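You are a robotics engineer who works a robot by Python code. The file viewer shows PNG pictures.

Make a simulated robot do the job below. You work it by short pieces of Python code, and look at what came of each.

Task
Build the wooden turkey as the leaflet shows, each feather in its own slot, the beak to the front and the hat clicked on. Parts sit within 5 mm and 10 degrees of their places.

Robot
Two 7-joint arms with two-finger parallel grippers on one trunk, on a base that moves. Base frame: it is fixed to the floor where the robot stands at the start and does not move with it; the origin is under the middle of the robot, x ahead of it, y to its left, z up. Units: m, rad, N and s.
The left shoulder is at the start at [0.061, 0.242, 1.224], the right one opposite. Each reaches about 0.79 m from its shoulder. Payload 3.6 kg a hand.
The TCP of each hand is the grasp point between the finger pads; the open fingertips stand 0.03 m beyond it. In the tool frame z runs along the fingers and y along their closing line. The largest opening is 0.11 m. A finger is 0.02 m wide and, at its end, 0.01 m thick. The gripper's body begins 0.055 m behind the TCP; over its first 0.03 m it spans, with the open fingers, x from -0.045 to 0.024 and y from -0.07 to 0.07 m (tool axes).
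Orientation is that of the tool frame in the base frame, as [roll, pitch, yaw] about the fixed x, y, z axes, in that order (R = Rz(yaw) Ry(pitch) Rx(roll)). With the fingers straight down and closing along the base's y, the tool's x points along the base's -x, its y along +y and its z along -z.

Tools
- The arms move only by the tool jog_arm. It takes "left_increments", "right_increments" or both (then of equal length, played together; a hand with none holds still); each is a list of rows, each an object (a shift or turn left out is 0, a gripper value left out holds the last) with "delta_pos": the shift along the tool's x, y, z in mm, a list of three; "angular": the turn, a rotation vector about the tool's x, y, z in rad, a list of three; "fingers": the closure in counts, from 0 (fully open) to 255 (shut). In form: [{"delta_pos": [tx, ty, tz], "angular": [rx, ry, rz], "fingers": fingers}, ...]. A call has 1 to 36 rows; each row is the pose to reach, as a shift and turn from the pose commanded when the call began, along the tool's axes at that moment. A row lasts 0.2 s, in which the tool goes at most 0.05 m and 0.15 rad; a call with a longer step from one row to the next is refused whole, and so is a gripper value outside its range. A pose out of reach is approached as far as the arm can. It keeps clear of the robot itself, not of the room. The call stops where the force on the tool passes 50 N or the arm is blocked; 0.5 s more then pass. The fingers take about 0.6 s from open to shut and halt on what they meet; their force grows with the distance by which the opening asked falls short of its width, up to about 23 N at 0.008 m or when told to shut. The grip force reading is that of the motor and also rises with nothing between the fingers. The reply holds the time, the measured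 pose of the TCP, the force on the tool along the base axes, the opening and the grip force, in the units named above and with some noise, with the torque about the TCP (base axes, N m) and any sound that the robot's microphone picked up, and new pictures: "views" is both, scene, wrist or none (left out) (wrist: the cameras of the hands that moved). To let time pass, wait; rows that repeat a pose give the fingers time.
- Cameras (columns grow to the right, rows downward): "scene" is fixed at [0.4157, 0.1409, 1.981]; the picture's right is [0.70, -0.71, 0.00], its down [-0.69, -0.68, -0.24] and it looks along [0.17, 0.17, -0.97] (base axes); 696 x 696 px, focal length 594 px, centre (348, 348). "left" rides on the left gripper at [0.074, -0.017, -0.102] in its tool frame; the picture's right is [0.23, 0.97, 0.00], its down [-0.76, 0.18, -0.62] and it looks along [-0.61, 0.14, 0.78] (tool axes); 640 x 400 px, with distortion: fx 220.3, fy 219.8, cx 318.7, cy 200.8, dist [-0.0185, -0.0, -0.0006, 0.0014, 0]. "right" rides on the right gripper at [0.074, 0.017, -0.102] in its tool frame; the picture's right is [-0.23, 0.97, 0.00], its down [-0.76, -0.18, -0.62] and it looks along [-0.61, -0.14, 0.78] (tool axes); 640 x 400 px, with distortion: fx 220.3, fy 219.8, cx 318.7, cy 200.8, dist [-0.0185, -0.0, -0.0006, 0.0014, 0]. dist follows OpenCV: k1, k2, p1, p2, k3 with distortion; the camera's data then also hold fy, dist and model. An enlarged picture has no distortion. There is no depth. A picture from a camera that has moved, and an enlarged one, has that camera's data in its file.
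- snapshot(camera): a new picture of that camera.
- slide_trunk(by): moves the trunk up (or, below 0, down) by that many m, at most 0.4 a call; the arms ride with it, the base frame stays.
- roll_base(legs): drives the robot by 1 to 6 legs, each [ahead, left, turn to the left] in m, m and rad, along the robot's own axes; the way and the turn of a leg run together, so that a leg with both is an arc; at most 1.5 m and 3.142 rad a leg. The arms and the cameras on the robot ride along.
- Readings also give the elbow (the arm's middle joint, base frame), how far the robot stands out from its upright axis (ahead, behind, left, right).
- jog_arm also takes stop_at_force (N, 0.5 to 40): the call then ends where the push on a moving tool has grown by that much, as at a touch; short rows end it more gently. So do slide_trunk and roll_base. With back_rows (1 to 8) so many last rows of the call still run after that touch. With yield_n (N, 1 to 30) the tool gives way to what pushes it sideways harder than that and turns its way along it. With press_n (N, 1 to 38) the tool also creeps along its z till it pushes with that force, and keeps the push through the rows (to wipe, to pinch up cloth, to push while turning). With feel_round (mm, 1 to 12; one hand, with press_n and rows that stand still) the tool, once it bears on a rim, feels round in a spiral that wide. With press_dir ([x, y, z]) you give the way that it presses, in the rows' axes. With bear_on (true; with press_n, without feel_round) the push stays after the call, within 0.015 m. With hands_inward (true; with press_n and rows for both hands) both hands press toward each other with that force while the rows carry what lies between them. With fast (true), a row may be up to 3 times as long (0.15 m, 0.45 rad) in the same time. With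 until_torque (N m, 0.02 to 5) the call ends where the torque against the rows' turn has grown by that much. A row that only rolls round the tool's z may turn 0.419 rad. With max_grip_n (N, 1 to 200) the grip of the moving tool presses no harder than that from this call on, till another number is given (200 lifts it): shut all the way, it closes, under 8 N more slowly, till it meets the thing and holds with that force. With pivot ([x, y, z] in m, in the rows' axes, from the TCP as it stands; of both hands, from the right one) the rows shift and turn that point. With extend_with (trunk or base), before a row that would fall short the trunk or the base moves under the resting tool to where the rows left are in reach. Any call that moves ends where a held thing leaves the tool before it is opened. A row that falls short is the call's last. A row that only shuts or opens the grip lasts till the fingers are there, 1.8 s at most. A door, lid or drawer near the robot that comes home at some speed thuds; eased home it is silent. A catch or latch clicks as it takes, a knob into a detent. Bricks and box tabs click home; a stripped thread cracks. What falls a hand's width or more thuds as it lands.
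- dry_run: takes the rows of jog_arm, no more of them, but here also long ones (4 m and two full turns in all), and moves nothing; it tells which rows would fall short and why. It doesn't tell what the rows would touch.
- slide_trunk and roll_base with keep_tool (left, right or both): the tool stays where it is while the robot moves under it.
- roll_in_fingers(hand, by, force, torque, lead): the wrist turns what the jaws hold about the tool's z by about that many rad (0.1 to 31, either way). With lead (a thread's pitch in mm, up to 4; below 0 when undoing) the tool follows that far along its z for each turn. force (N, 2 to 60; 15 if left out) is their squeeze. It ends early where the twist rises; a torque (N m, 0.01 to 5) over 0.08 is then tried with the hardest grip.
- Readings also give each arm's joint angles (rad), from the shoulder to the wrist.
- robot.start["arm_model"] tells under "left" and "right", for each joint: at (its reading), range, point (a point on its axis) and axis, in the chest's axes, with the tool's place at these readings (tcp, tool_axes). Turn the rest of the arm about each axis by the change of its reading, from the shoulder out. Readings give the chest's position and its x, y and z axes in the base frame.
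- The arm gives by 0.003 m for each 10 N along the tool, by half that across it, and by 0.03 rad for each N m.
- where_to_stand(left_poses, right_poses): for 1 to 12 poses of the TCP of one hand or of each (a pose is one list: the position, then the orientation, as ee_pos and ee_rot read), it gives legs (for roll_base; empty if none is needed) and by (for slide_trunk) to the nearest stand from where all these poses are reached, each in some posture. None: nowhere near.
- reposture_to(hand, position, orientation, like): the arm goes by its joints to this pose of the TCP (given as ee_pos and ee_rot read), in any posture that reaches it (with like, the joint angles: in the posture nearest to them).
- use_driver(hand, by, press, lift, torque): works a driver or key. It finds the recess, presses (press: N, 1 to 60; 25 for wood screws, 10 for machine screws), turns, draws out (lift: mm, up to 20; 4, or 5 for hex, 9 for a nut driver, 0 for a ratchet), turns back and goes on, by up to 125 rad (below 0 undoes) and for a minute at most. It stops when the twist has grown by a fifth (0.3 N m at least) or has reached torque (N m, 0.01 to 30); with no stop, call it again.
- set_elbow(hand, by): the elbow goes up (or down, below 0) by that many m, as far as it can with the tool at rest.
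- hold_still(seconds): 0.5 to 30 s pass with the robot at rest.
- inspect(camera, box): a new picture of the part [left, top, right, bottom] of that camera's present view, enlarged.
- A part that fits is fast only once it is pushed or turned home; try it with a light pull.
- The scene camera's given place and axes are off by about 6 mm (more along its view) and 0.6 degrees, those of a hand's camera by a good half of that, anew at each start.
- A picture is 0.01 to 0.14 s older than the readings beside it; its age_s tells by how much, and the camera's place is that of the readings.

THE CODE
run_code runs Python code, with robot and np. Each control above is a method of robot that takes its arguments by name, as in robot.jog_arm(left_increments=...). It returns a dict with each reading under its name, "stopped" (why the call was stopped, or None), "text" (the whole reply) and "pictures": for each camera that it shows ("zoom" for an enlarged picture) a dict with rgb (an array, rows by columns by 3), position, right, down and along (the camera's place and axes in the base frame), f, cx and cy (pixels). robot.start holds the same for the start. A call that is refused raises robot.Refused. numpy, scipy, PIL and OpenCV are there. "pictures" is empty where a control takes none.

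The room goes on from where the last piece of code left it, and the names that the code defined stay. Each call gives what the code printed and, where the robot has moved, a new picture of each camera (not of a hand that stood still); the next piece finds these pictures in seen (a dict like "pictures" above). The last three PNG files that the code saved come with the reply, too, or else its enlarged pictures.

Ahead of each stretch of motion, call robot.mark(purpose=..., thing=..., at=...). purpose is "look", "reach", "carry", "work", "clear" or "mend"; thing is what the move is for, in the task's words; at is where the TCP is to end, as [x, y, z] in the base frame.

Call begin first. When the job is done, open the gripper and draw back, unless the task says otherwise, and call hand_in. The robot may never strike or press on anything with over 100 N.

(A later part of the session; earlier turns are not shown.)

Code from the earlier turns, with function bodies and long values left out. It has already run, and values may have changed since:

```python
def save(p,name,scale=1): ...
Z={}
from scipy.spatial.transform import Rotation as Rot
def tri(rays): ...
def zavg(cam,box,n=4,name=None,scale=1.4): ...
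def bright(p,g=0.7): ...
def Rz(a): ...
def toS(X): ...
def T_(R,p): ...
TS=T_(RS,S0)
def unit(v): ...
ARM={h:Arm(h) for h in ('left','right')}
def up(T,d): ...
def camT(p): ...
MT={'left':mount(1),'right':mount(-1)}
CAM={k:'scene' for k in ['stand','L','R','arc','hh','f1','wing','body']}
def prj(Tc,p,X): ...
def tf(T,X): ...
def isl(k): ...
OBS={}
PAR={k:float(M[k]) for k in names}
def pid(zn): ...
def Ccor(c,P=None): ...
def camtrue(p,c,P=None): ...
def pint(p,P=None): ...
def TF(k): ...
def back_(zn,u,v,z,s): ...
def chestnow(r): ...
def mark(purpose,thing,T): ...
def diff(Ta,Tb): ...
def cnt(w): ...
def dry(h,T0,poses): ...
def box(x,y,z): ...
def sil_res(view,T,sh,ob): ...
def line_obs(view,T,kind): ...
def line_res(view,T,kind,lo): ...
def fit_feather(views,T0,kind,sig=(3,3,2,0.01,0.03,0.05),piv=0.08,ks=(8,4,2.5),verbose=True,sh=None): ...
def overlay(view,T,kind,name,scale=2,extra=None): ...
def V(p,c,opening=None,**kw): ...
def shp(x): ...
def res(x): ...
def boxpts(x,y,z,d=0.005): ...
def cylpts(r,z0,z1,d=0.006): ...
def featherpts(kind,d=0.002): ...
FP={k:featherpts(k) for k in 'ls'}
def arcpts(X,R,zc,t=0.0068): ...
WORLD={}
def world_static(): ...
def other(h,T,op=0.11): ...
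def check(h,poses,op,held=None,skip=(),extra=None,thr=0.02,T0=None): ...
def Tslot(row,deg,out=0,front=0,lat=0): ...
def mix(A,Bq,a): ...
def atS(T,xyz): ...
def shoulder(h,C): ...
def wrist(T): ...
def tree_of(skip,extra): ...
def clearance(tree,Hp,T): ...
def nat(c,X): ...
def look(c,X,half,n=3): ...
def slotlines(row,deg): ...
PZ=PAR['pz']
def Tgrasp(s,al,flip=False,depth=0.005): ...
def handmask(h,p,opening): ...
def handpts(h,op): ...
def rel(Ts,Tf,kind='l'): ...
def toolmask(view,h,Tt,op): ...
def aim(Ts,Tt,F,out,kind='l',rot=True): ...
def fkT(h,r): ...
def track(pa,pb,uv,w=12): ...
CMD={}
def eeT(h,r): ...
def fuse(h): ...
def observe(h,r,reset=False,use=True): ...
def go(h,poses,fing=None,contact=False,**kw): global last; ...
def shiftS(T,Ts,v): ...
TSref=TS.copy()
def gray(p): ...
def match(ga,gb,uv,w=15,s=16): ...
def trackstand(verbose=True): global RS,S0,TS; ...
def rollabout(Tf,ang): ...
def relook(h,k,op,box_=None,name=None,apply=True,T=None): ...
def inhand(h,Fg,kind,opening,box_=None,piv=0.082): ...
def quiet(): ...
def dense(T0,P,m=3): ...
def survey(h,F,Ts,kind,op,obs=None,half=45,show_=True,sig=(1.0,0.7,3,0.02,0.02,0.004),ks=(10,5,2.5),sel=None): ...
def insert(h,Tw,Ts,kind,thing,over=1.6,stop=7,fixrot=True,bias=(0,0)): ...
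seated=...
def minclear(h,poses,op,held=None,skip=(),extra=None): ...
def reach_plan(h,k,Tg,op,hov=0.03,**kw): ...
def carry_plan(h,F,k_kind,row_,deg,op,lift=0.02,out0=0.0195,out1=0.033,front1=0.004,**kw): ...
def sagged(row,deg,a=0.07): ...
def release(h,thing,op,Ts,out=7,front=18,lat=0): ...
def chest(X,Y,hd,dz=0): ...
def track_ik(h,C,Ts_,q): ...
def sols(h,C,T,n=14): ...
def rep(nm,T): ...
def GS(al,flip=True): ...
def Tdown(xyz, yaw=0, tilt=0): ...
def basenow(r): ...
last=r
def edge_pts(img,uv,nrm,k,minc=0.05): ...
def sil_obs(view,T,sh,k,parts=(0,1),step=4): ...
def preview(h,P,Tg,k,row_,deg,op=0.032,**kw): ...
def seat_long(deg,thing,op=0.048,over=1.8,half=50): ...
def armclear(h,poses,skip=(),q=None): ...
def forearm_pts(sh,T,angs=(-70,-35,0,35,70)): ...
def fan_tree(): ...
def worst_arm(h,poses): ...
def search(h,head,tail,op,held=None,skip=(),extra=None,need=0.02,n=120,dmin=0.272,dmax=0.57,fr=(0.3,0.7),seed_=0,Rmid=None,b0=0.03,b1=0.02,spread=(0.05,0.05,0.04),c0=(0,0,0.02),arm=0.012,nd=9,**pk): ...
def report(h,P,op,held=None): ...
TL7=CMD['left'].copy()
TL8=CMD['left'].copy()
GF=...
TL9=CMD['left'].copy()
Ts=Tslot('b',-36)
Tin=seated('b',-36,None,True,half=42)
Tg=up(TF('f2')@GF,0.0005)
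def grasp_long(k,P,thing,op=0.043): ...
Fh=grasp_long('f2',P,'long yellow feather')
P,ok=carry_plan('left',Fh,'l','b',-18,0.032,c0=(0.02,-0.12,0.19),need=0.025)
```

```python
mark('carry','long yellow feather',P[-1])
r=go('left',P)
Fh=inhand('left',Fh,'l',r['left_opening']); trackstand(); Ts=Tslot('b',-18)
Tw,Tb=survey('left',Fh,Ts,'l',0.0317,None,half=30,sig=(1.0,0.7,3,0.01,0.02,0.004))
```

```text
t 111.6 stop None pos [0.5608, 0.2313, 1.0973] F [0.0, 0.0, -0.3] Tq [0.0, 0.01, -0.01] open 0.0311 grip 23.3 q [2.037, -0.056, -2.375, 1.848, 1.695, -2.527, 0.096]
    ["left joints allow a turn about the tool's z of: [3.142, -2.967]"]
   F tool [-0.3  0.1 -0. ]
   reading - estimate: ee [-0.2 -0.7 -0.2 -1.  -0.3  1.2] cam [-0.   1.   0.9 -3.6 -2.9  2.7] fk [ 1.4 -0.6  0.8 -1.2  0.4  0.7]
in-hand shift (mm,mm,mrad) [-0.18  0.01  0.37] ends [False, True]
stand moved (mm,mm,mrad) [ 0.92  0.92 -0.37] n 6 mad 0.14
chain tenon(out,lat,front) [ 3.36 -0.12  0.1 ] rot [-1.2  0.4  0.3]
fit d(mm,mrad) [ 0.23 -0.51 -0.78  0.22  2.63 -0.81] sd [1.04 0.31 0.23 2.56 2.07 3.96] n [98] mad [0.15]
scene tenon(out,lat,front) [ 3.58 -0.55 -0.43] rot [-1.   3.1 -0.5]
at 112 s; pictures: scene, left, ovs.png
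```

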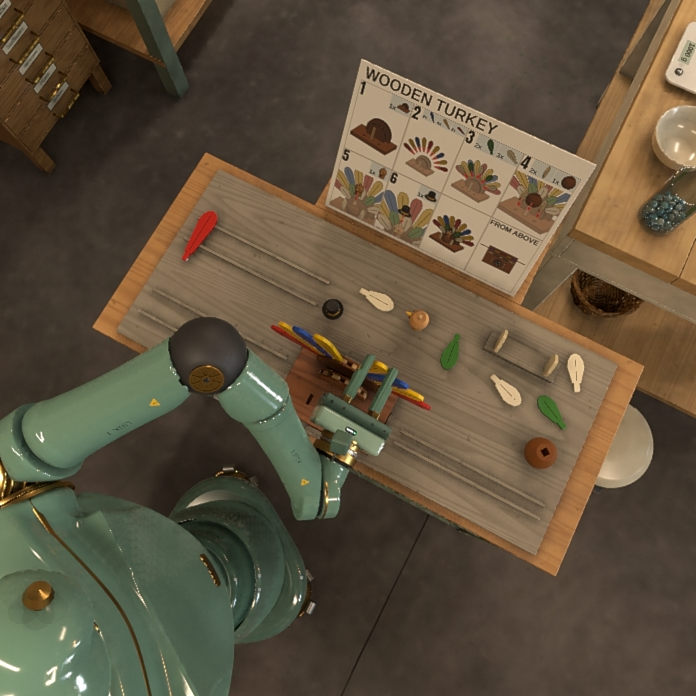

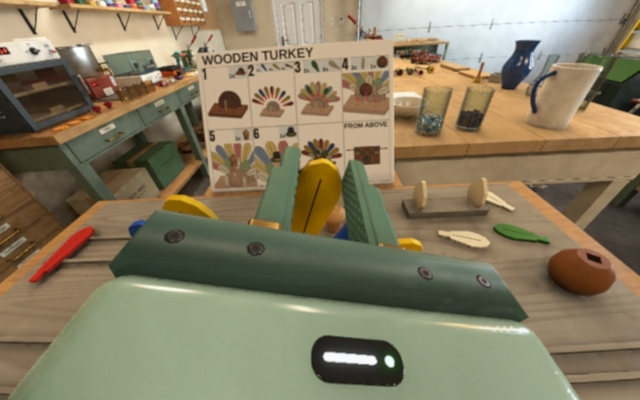

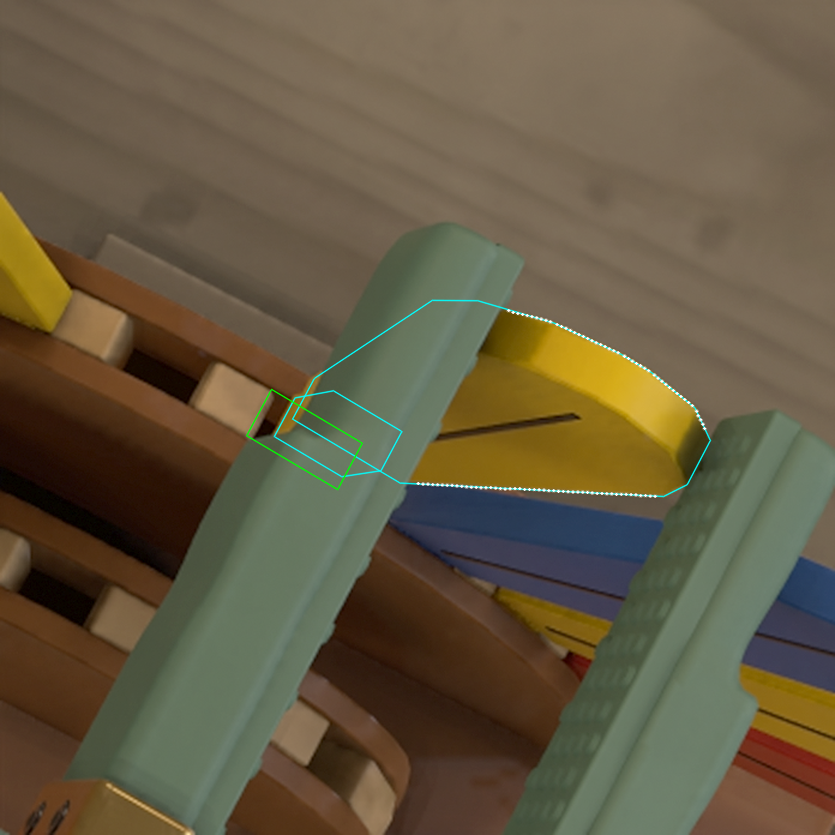

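```python
Z['l10b']=zavg('left',[525,232,635,305]); Z['l10w']=zavg('left',[390,165,560,265]); CAM['l10b']=CAM['l10w']='left'; TL10=CMD['left'].copy(); save(bright(Z['l10b']),'l10b.png',1.6)
if seat_long(-18,'long yellow feather',over=2.2,half=36):
    GF=Tgrasp(0.0903,0,True,depth=0.0045); Tg=up(TF('f4')@GF,0.0003)
    P,ok=reach_plan('left','f4',Tg,0.048,c0=(-0.12,0.02,0.08),need=0.024,n=140); report('left',P,0.046)
```

```text
dry 3 every row is in reach
t 113.6 stop None pos [0.5579, 0.2356, 1.077] F [0.1, -1.3, 1.4] Tq [-0.04, -0.06, -0.02] open 0.0311 grip 22.7 q [2.005, -0.077, -2.424, 1.847, 1.698, -2.527, 0.157]
    ["left joints allow a turn about the tool's z of: [3.142, -2.793]"]
   F tool [ 1.7  0.8 -0.3]
   reading - estimate: ee [ 1.4  1.5 -0.9 -5.7 -2.3 -0.3] cam [ 1.1 -0.2  1.  -3.1 -3.1  1.3] fk [ 1.6 -0.5  0.4 -2.8 -2.6  1.2]
   shoulder from rim (reading) [-1.5 -0.7  0.2]
axial force 1.7
t 115.1 stop None pos [0.5404, 0.2289, 1.0831] F [0.1, -0.6, 0.2] Tq [-0.02, -0.04, 0.03] open 0.0484 grip 0.1 q [2.051, -0.14, -2.431, 1.883, 1.799, -2.543, 0.227]
    ["left joints allow a turn about the tool's z of: [3.316, -2.793]"]
   F tool [ 0.4  0.5 -0.1]
   reading - estimate: ee [ 0.4  0.7 -1.5 -3.9 -1.4 -0.7] cam [-0.7 -0.7  0.2 -2.9 -1.9  0.7] fk [ 0.3 -0.7 -0.7 -5.5 -1.4 -0.3]
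stand moved (mm,mm,mrad) [ 0.96  0.88 -0.43] n 6 mad 0.12
fit d(mm,mrad) [ 0.14 -0.17  0.34 -2.45 -3.66 -5.14] sd [0.89 0.28 0.17 2.13 1.56 3.51] n [128] mad [0.15]
b -18 tenon(out,lat,front) [-15.92   0.35   0.31] rot [ -2.6  -3.6 -65.1]
search cost 0.587 [-0.191 -0.064 -0.008  0.579] L 0.570 wrist 0.258..0.540 cl 0.015
clear(36 rows) 33:fing-rails 8 | 34:fing-rails 4,fing-table 10 | 35:fing-rails 3,fing-table 6
dry 18 every row is in reach
[[0.002, -0.041, 0.168], [-0.021, -0.001, 0.15], [-0.047, 0.046, 0.129], [-0.044, 0.107, 0.107], [-0.003, 0.18, 0.087], [0.054, 0.245, 0.073], [0.116, 0.307, 0.061], [0.178, 0.368, 0.049], [0.204, 0.394, 0.023]]
hand [13, 14, 16, 19, 22, 25, 29, 30, 30, 30, 30, 30, 30, 30, 30, 30, 30, 30, 30, 30, 30, 30, 30, 30, 30, 30, 27, 19, 16, 23, 30, 30, 30, 30, 30, 30, 30, 30, 30, 30, 30, 30, 30, 29, 28, 25, 22, 20, 14, 9, 7, 5, 3, 3]
worst arm 86.0
at 115 s; pictures: scene, left, l10b.png, seat0.png
```

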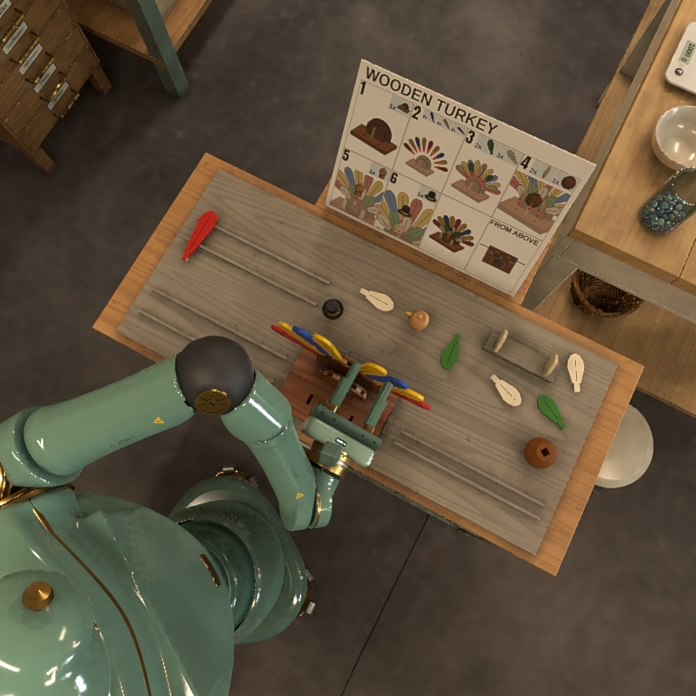

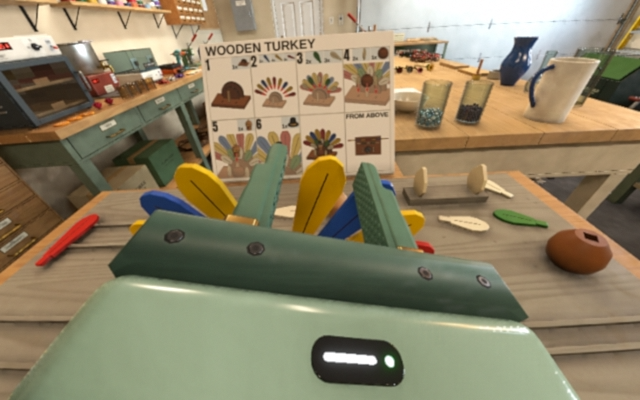

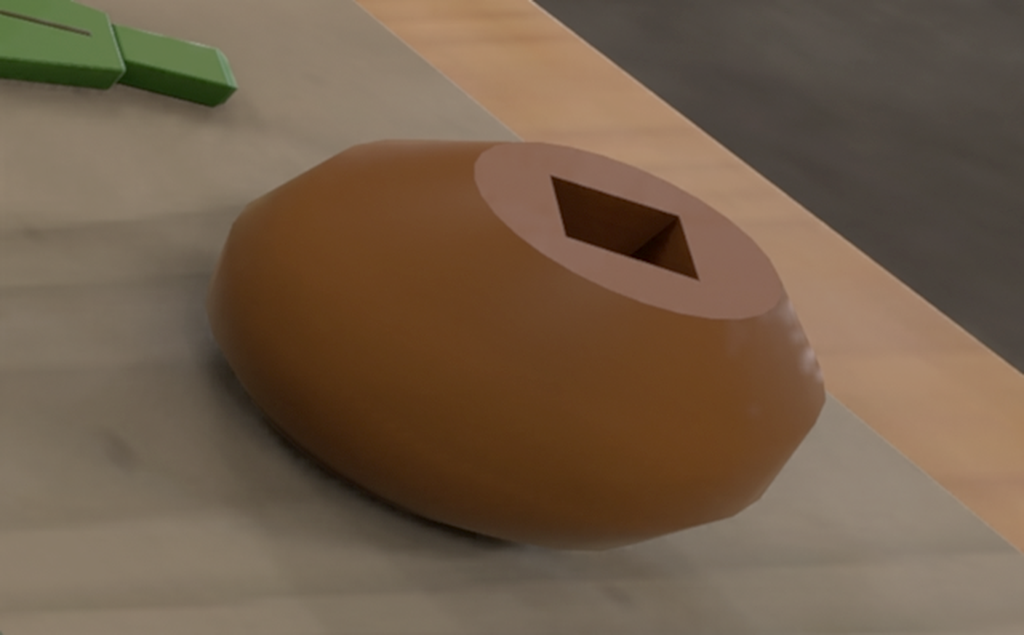

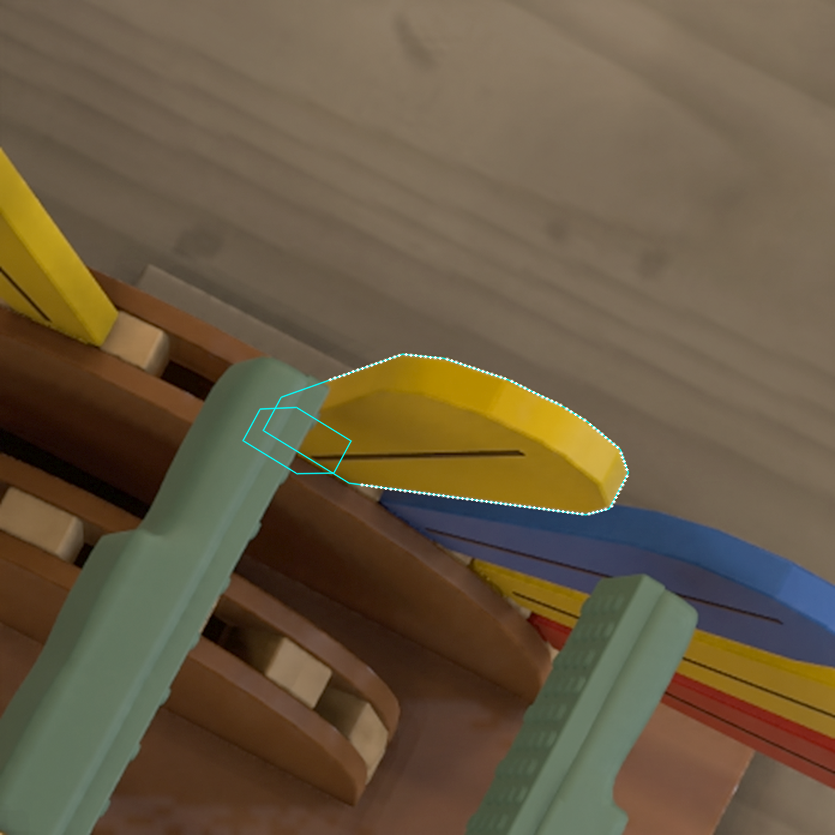

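```python
Fh=grasp_long('f4',P,'long red feather'); trackstand()
P,ok=carry_plan('left',Fh,'l','b',0,0.032,c0=(0.02,-0.10,0.19),need=0.025,out1=0.04,front1=0.0); report('left',P,0.032,tf(Fh,FP['l'])); quiet()
```

```text
t 119.1 stop None pos [0.6004, 0.7095, 0.9244] F [-0.1, 0.5, 0.0] Tq [-0.02, 0.02, 0.02] open 0.0435 grip 0.1 q [1.62, 1.159, -1.906, 1.056, 2.168, -1.443, -2.347]
    ["left joints allow a turn about the tool's z of: [0.698, -5.411]"]
   F tool [ 0.1 -0.5  0. ]
   reading - estimate: ee [-0.6  1.4  0.6 -2.2 -2.  -0.1] cam [ 0.9 -0.2  0.8 -1.2 -2.  -0.1] fk [ 0.1  0.2  0.4 -3.3 -1.1 -0.7]
fit d(mm,mrad) [-0.98  0.4   1.63  0.03 -0.19  0.48] sd [0.11 0.04 0.18 1.94 1.96 0.99] n [134] mad [0.25]
to grasp [-1.2 -0.5 -1.5  0.4  0.2 -0.7]
t 119.8 stop None pos [0.6012, 0.7103, 0.9255] F [1.4, -0.4, -0.2] Tq [-0.01, 0.02, -0.04] open 0.0313 grip 23.0 q [1.621, 1.159, -1.904, 1.054, 2.168, -1.447, -2.346]
    ["left joints allow a turn about the tool's z of: [0.698, -5.411]"]
   F tool [1.2 0.8 0.2]
   reading - estimate: ee [ 0.1  0.7 -0.5 -0.3 -1.6 -0.6] cam [ 1.  -0.5  0.7 -4.3 -3.1  0.2] fk [ 0.2 -0.4 -0.6 -2.5 -0.4 -2. ]
in-hand shift (mm,mm,mrad) [ 0.39 -0.98 -9.51] ends [False, True]
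stand moved (mm,mm,mrad) [ 1.01  0.99 -0.84] n 12 mad 0.12
search cost 0.627 [ 0.062 -0.197  0.15   0.8  ] L 0.569 wrist 0.356..0.544 cl 0.014
clear(34 rows) 0:fing-rails 7,fing-table 13,held-rails 9 | 31:held-in18 11 | 32:held-arcb 8 | 33:held-arcb 3
dry 17 every row is in reach
[[0.205, 0.392, 0.029], [0.201, 0.334, 0.07], [0.196, 0.262, 0.114], [0.191, 0.189, 0.159], [0.182, 0.117, 0.202], [0.161, 0.046, 0.239], [0.106, 0.0, 0.246], [0.037, 0.0, 0.218], [0.027, 0.0, 0.195]]
hand [5, 9, 14, 20, 26, 30, 30, 30, 30, 30, 30, 30, 30, 30, 30, 30, 30, 30, 30, 30, 30, 30, 30, 30, 30, 30, 30, 30, 30, 30, 30, 30, 30, 30, 30, 30, 30, 30, 30, 30, 30, 30, 24, 19, 15, 14, 13, 11, 9, 6, 3]
worst arm 76.0
at 120 s; pictures: scene, left, _.png
```

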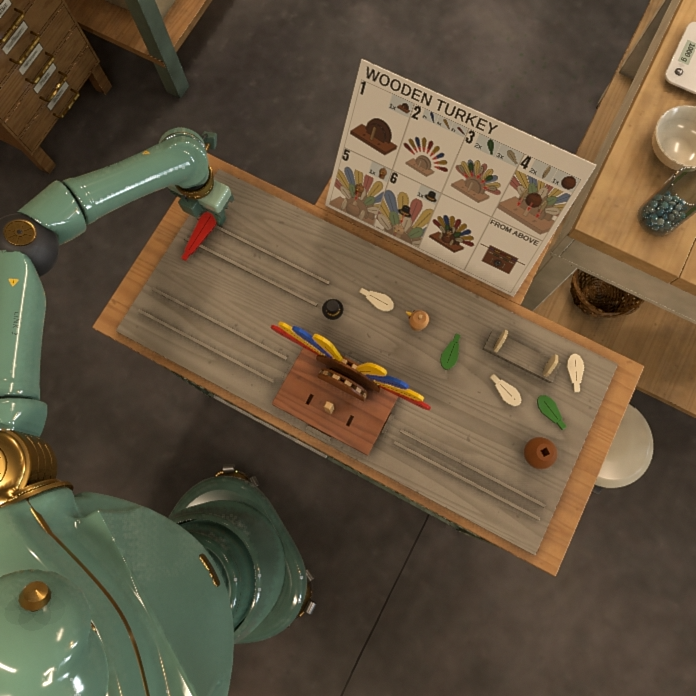

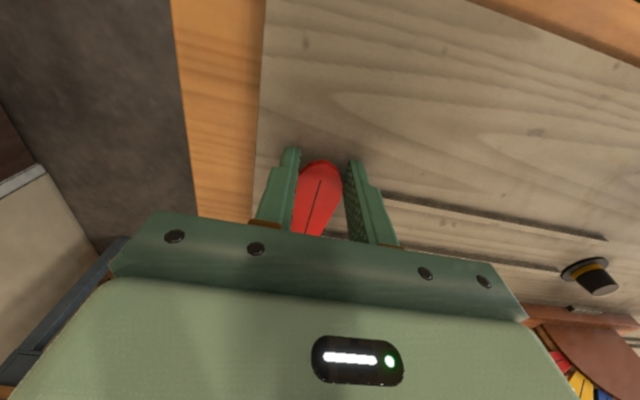

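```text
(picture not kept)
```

```python
mark('carry','long red feather',P[-1])
r=go('left',P)
Fh=inhand('left',Fh,'l',r['left_opening']); trackstand(); Ts=Tslot('b',0)
Tw,Tb=survey('left',Fh,Ts,'l',0.0317,None,half=28,sig=(1.0,0.8,3,0.01,0.02,0.004))
```

```text
t 123.6 stop None pos [0.5468, 0.2818, 1.1056] F [-0.1, 0.5, 0.3] Tq [-0.04, -0.02, -0.01] open 0.0312 grip 23.3 q [2.072, 0.08, -2.4, 2.054, 1.789, -2.714, 0.6]
    ["left joints allow a turn about the tool's z of: [3.665, -2.443]"]
   F tool [ 0.3 -0.5  0.1]
   reading - estimate: ee [ 0.2  1.1 -0.7 -1.8  3.1  1.8] cam [-1.4 -0.1  0.7 -1.   3.5 -1.5] fk [-0.2  0.4 -0.3 -1.9  5.8 -0.1]
in-hand shift (mm,mm,mrad) [-0.39  0.    0.98] ends [False, True]
stand moved (mm,mm,mrad) [ 0.91  0.87 -1.97] n 3 mad 0.2
chain tenon(out,lat,front) [ 2.92 -0.15 -0.05] rot [ 1.  -0.   0.8]
fit d(mm,mrad) [-0.1   0.07 -0.7  -3.35 -7.12 -1.93] sd [0.99 0.14 0.21 2.1  0.45 1.26] n [118] mad [0.16]
scene tenon(out,lat,front) [ 2.82  0.11 -1.44] rot [-2.3 -7.1 -1.2]
at 124 s; pictures: scene, left, ovs.png
```

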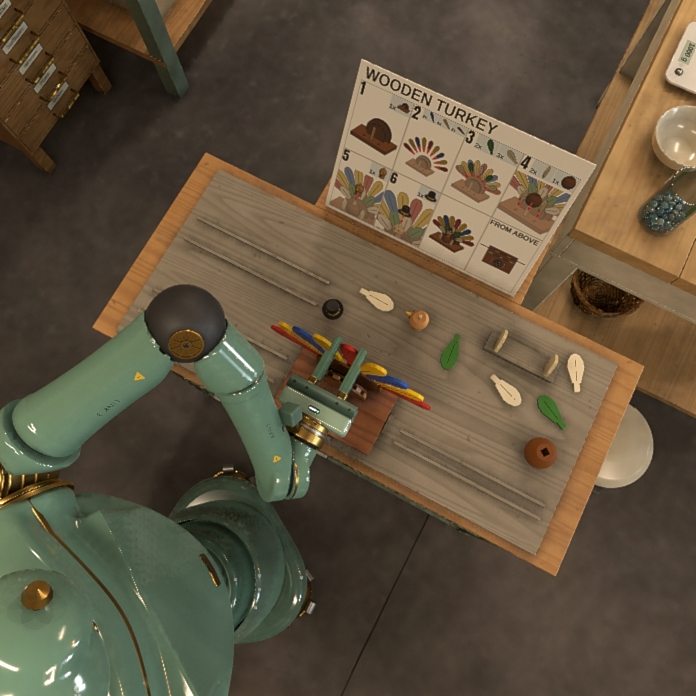

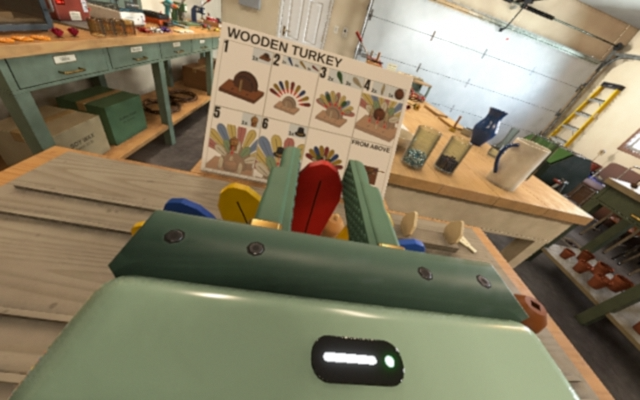

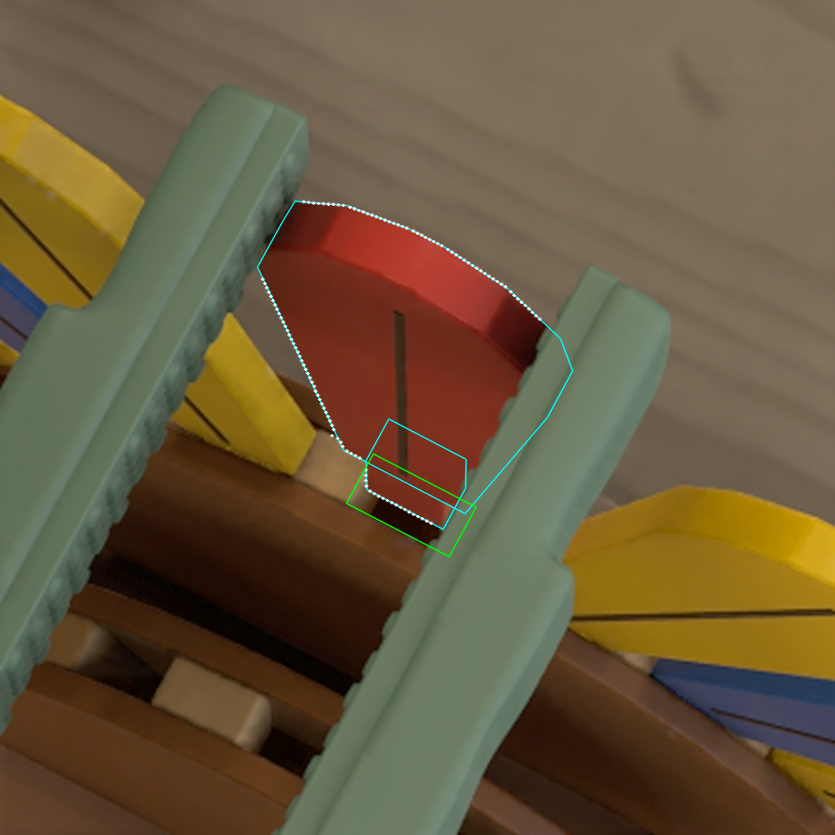

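```python
Ts=Tslot('b',0); E=CMD['left']
if dry('left',E,[shiftS(E,Ts,[-10,0,1]),shiftS(E,Ts,[-22,0,1]),shiftS(E,Ts,[-14,0,19])]):
    r,Fm,d=insert('left',Tw,Ts,'l','long red feather',over=2.0)
    Fa=(Ts[:3,0]@np.array(r['left_contact_force'])); print('axial force',round(Fa,1))
    if d[0]<1.0:
        release('left','long red feather',0.043,Ts); trackstand()
        Tin=seated('b',0,None,True,half=30,sag=False); WORLD['in0']=tf(Tin,FP['l'])
        pl=zavg('left',[100,100,480,260],n=1); save(bright(pl,0.85),'fan.png',1.8)
```

```text
dry 3 every row is in reach
t 125.4 stop None pos [0.5461, 0.2846, 1.0857] F [0.0, 0.4, 0.0] Tq [-0.05, -0.01, -0.01] open 0.0312 grip 22.8 q [2.053, 0.028, -2.459, 2.03, 1.756, -2.635, 0.614]
    ["left joints allow a turn about the tool's z of: [3.665, -2.443]"]
   F tool [ 0.  -0.4  0.1]
   reading - estimate: ee [ 1.5 -1.8  0.2 -4.2  1.9 -3.2] cam [ 0.3 -0.7 -0.4 -4.4  1.4 -4.6] fk [ 0.1 -0.6 -0.2 -3.4  1.7 -4. ]
   shoulder from rim (reading) [-1.5  0.8 -0. ]
axial force 0.0
t 127.0 stop None pos [0.5287, 0.2785, 1.091] F [0.3, -0.9, -0.1] Tq [0.02, 0.01, 0.03] open 0.0431 grip 0.1 q [2.108, -0.051, -2.475, 2.068, 1.862, -2.625, 0.684]
    ["left joints allow a turn about the tool's z of: [3.665, -2.269]"]
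   F tool [-0.1  0.9  0. ]
   reading - estimate: ee [-0.1 -0.9 -0.4  1.9  2.3 -0.8] cam [-0.4 -0.8  1.6  1.9  0.4 -2.1] fk [-1.3 -0.5 -0.4  0.9  1.3  0. ]
stand moved (mm,mm,mrad) [ 1.05  0.95 -3.29] n 3 mad 0.06
fit d(mm,mrad) [ 0.84  0.2   0.05  7.24 -3.6  -1.75] sd [1.01 0.1  0.17 2.22 0.93 1.01] n [144] mad [0.21]
b 0 tenon(out,lat,front) [-15.23   0.22   0.02] rot [ 7.2 -3.6 -1.8]
at 127 s; pictures: scene, left, seat0.png, fan.png
```

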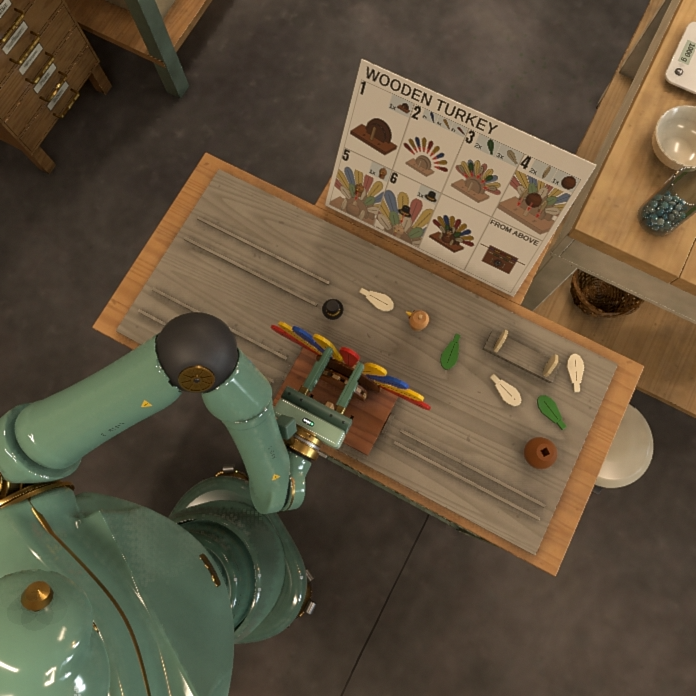

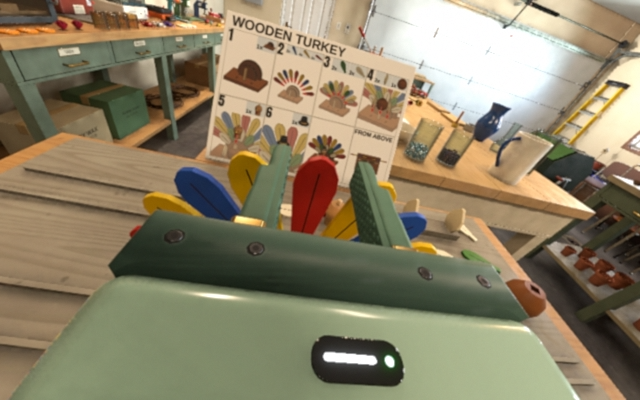

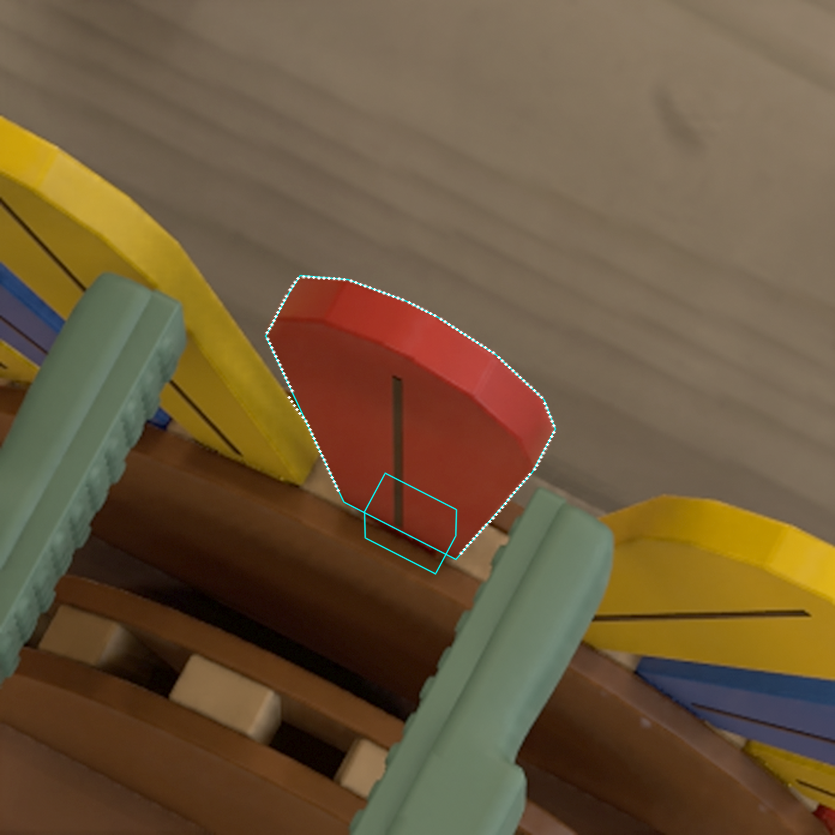

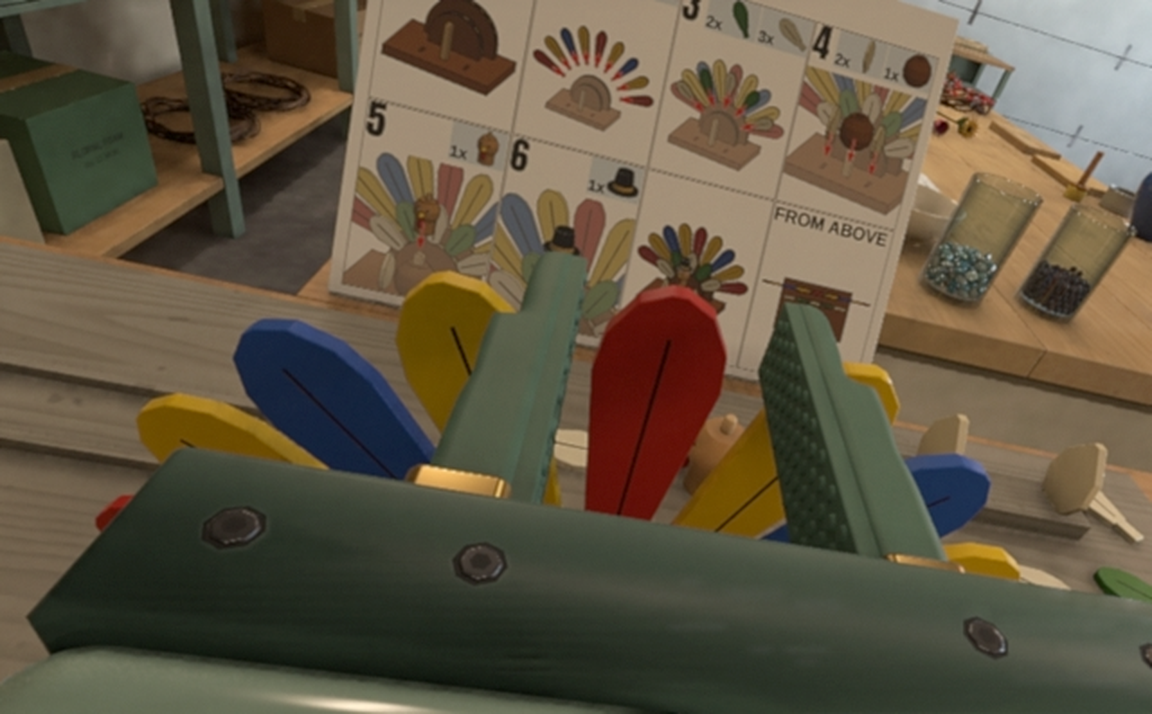

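```python
POSE={'l7h':TL7,'l7t':TL7,'l7c':TL7,'l8w':TL8,'l9b':TL9,'l9w':TL9,'l9leaf':TL9,'l10b':TL10,'l10w':TL10}
def Tcam(zn):
    if zn in POSE: return POSE[zn]@MT[CAM[zn]]@Ccor(CAM[zn])
    if CAM[zn]!='scene' and pid(zn)+'_0' in PAR: return camT(Z[zn])@Ccor(pid(zn))@Ccor(CAM[zn])
    return camtrue(Z[zn],CAM[zn])
TT=TSref.copy()   # fixed table frame
def rayT(zn,u,v,s):
    Tc=np.linalg.inv(TT)@Tcam(zn); q=pint(Z[zn]); u=(u+0.5)/s-0.5; v=(v+0.5)/s-0.5
    return Tc[:3,3],unit(Tc[:3,:3]@np.array([(u-q['cx'])/q['f'],(v-q['cy'])/q['f'],1]))
def triT(nm,*o):
    x,e=tri([rayT(*a) for a in o]); print(nm,(x*1000).round(1),e); return x
triT('hat top',('hh',142,408,1.4),('r2',941,624,2),('rarc',1102,737,2),('l2',383,733,2))
triT('hat brim',('hh',145,440,1.4),('r2',906,599,2),('l2',394,702,2))
triT('beak tip',('hh',737,459,1.4),('l7h',757,343,1.6))
for a,b in [((489,494),(551,176)),((578,448),(679,216)),((629,540),(698,279)),((541,587),(567,237))]: triT('body hole',('body',*a,1.4),('l10b',*b,1.6))
triT('c2 line0',('wing',203,559,1.4),('l8w',557,660,2)); triT('c2 line1',('wing',324,685,1.4),('l8w',815,566,2)); triT('c3 l0',('wing',824,532,1.4),('l8w',998,141,2)); triT('c3 l1',('wing',815,364,1.4),('l8w',785,184,2)); triT('g2 l1',('wing',561,700,1.4),('l8w',1040,343,2))
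triT('holder FR',('wing',626,543,1.4),('l8w',853,275,2)); triT('holder FL',('wing',75,268,1.4),('l8w',201,697,2)); triT('holder BL',('wing',143,123,1.4),('l8w',152,632,2))
for k in('l7t','l10w','l9w'): save(bright(Z[k]),k+'.png',2)
```

```text
hat top [148.   89.7   6.9] [0.3, 0.4, 0.4, 0.2]
hat brim [147.4  89.8 -16.9] [0.6, 0.5, 0.6]
beak tip [200.2 -39.   12.7] [0.2, 0.2]
body hole [  77.8 -357.3   39.8] [2.9, 2.9]
body hole [  80.7 -368.6   37.3] [5.6, 5.6]
body hole [  78.2 -381.8   22.8] [3.6, 3.6]
body hole [  75.5 -370.5   25.1] [5.4, 5.4]
c2 line0 [ 164.3 -256.3  -14.1] [0.1, 0.1]
c2 line1 [ 150.6 -293.2  -14.3] [0.1, 0.1]
c3 l0 [ 236.3 -380.5  -13.3] [0.4, 0.4]
c3 l1 [ 272.1 -363.4  -13.4] [0.4, 0.4]
g2 l1 [ 172.5 -342.6  -14. ] [0.3, 0.3]
holder FR [ 210.1 -339.2   -4.8] [0.2, 0.2]
holder FL [ 210.5 -200.5   -5.6] [0.1, 0.1]
holder BL [ 249.4 -200.2   -5.1] [0.2, 0.2]
at 127 s; pictures: l7t.png, l10w.png, l9w.png
```

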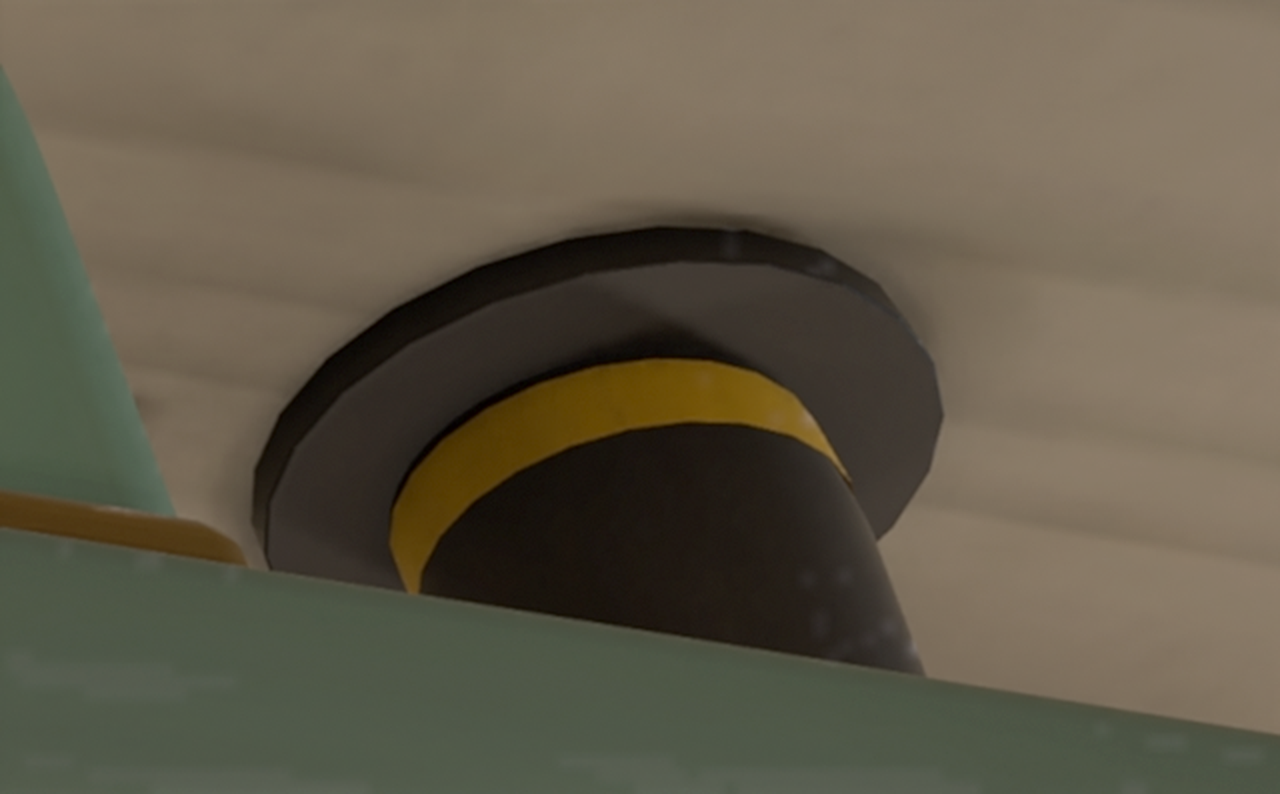

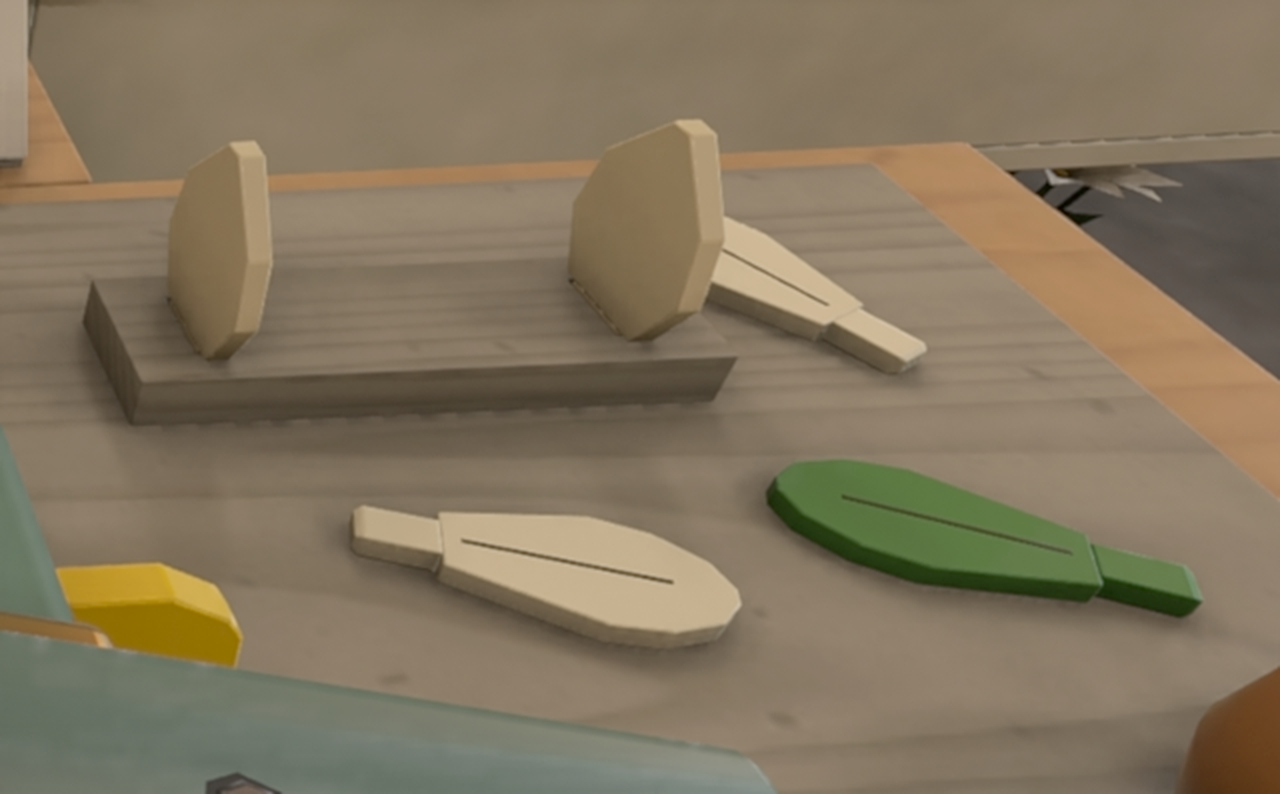

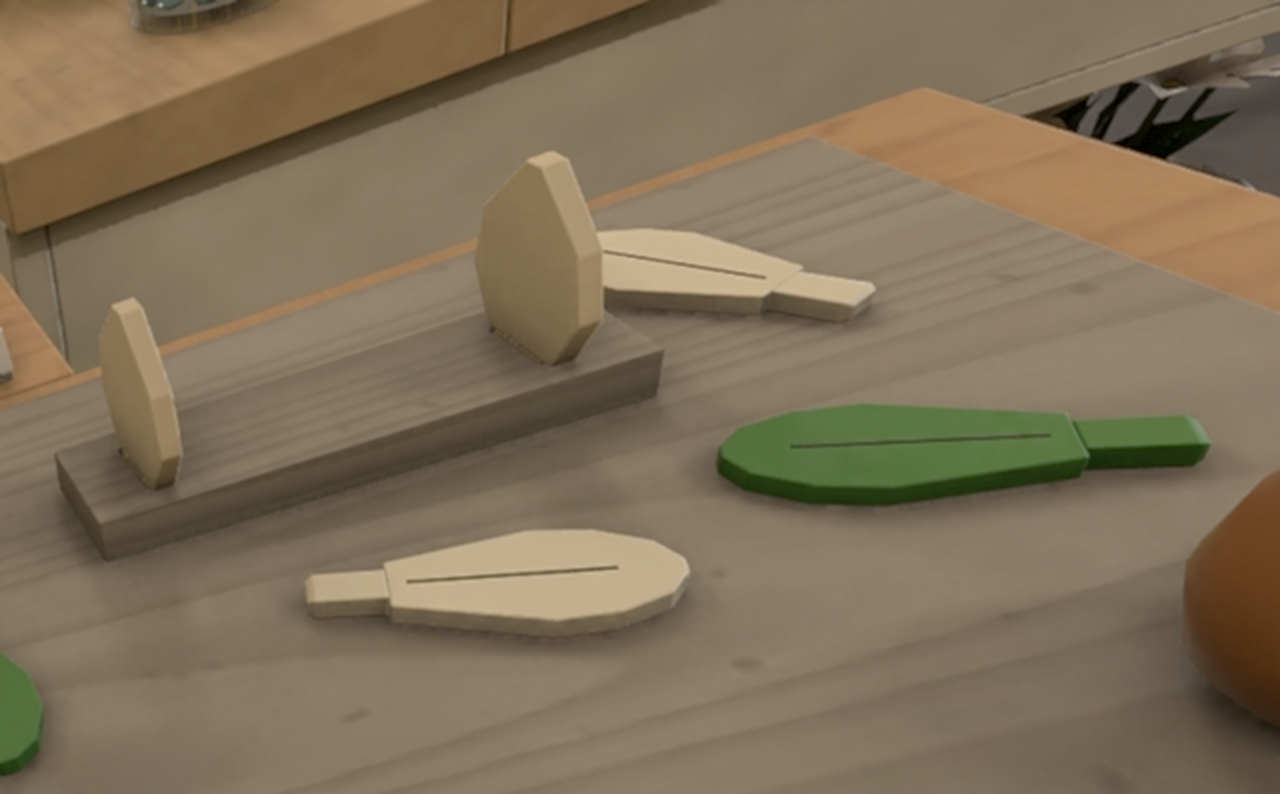

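```python
sc=[(489,494),(578,448),(629,540),(541,587)]; lc=[(551,176),(679,216),(698,279),(567,237)]
for sh_ in (1,3):
    HB=[triT('hole%d'%sh_,('body',*sc[i],1.4),('l10b',*lc[(i+sh_)%4],1.6)) for i in range(4)]
PAR['zs']=PAR['z']-0.0139; PAR['th']=0.02
for zn,ks in (('hh',['c1']),('wing',['c2','c3','g2']),('R',['g1'])):
    for k in ks:
        A,Bq=[back_(zn,*OBS[zn][k+':'+e][0],PAR['zs'],1) for e in '01']; e=unit(Bq-A); o=(A+Bq)/2-(0.004+np.linalg.norm(Bq-A)/2)*e
        PAR[k+'_0'],PAR[k+'_1'],PAR[k+'_2']=o[0],o[1],np.arctan2(e[1],e[0]); print(k,np.linalg.norm(Bq-A),tf(np.linalg.inv(TT),o)); WORLD[k]=tf(TF(k),FP['s'])
PAR['Ls']=0.0398
def lathe(prof,d=0.003):
    o=[]
    for (r0,z0),(r1,z1) in zip(prof[:-1],prof[1:]):
        for a in np.linspace(0,1,max(2,int(np.hypot(r1-r0,z1-z0)/d)+1)):
            r_,z=r0+a*(r1-r0),z0+a*(z1-z0); o+=[[r_*np.cos(t),r_*np.sin(t),z] for t in np.linspace(0,2*np.pi,max(4,int(2*np.pi*r_/d)),endpoint=False)]
    return np.array(o)
HAT=[(0,0),(.020,0),(.020,.003),(.0128,.003),(.0105,.027),(0,.027)]
That=TT@T_(np.eye(3),[0.1478,0.0897,-0.02]); WORLD['hat']=tf(That,lathe(HAT))
def Rdown(xdir_deg,tilt=0):
    # tool x points to xdir (table frame); tilt>0 swings the fingers away from the camera side
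    return TT[:3,:3]@Rz(np.radians(xdir_deg))@np.diag([1.,-1,-1])@Rot.from_euler('y',-np.radians(tilt)).as_matrix()
Tg=T_(Rdown(20),tf(That,[0,0,0.0042+PZ])[0])
BB=TT@T_(Rz(np.radians(28)),[-0.465,-0.11,0]); BB[2,3]=0; BA=basenow(last); AB=BA@np.linalg.inv(BB)
pts=tf(TS,[[-.03,0,0],[-.03,0,.066],[-.03,0,.12],[-.03,.042,0],[-.03,-.042,0],[.02,.04,.04],[.02,-.04,.04]])
for xd,tl in [(125,20),(135,20),(80,20),(70,20),(130,30)]:
    Tp=T_(Rdown(xd,tl),tf(TT,[-0.09,0.30,0.24])[0]); pp={'f':220.3,'cx':318.7,'cy':200.8}
    q,e=ARM['left'].ik(np.linalg.inv(chestnow(last))@AB@Tp,np.array([1.5,0.8,-1.6,1.6,2,-1.8,-1.]))
    print(xd,tl,prj(Tp@MT['left'],pp,pts).round(0).tolist(),toS((AB@Tp)[:3,3]),q.round(1),round(e,4))
```

```text
hole1 [  71.8 -357.9   45.4] [2.3, 2.3]
hole1 [  79.2 -371.5   29.5] [8.9, 8.9]
hole1 [  84.9 -381.7   15.9] [2.0, 2.0]
hole1 [  76.5 -366.7   34.3] [8.5, 8.5]
hole3 [  76.7 -360.7   31.2] [0.2, 0.2]
hole3 [  87.1 -368.3   31. ] [0.2, 0.2]
hole3 [  79.6 -378.5   31.2] [0.3, 0.3]
hole3 [  69.3 -371.    31.2] [0.1, 0.1]
c1 0.039765658033241044 [[ 0.2062  0.0436 -0.0139]]
c2 0.039780020964864354 [[ 0.1657 -0.2521 -0.0139]]
c3 0.03982733553539883 [[ 0.233  -0.3822 -0.0139]]
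g2 0.03974150696674092 [[ 0.1521 -0.3811 -0.0139]]
g1 0.03977474423300394 [[ 0.1982 -0.1477 -0.0139]]
125 20 [[244.0, 160.0], [235.0, 185.0], [227.0, 208.0], [255.0, 151.0], [234.0, 168.0], [270.0, 179.0], [249.0, 192.0]] [0.0552 0.025  0.24  ] [ 1.9  0.8 -1.5  1.6  2.5 -1.8 -0.1] 0.0
135 20 [[219.0, 147.0], [208.0, 172.0], [197.0, 196.0], [233.0, 139.0], [207.0, 154.0], [247.0, 170.0], [222.0, 181.0]] [0.0552 0.025  0.24  ] [ 1.9  0.8 -1.6  1.6  2.4 -1.7  0.1] 0.0
80 20 [[348.0, 182.0], [347.0, 206.0], [347.0, 229.0], [351.0, 170.0], [345.0, 192.0], [375.0, 188.0], [366.0, 207.0]] [0.0552 0.025  0.24  ] [ 1.9  0.6 -1.6  1.3  2.8 -2.1 -0.8] 0.0
70 20 [[371.0, 179.0], [373.0, 205.0], [374.0, 228.0], [373.0, 167.0], [370.0, 190.0], [400.0, 183.0], [394.0, 204.0]] [0.0552 0.025  0.24  ] [ 1.9  0.6 -1.5  1.2  2.8 -2.3 -0.8] 0.0052
130 30 [[235.0, 122.0], [226.0, 150.0], [218.0, 175.0], [247.0, 114.0], [224.0, 130.0], [263.0, 146.0], [241.0, 157.0]] [0.0552 0.025  0.24  ] [ 1.8  0.9 -1.5  1.6  2.4 -1.6 -0.1] 0.0
at 127 s; pictures: none, as the robot has not moved
```

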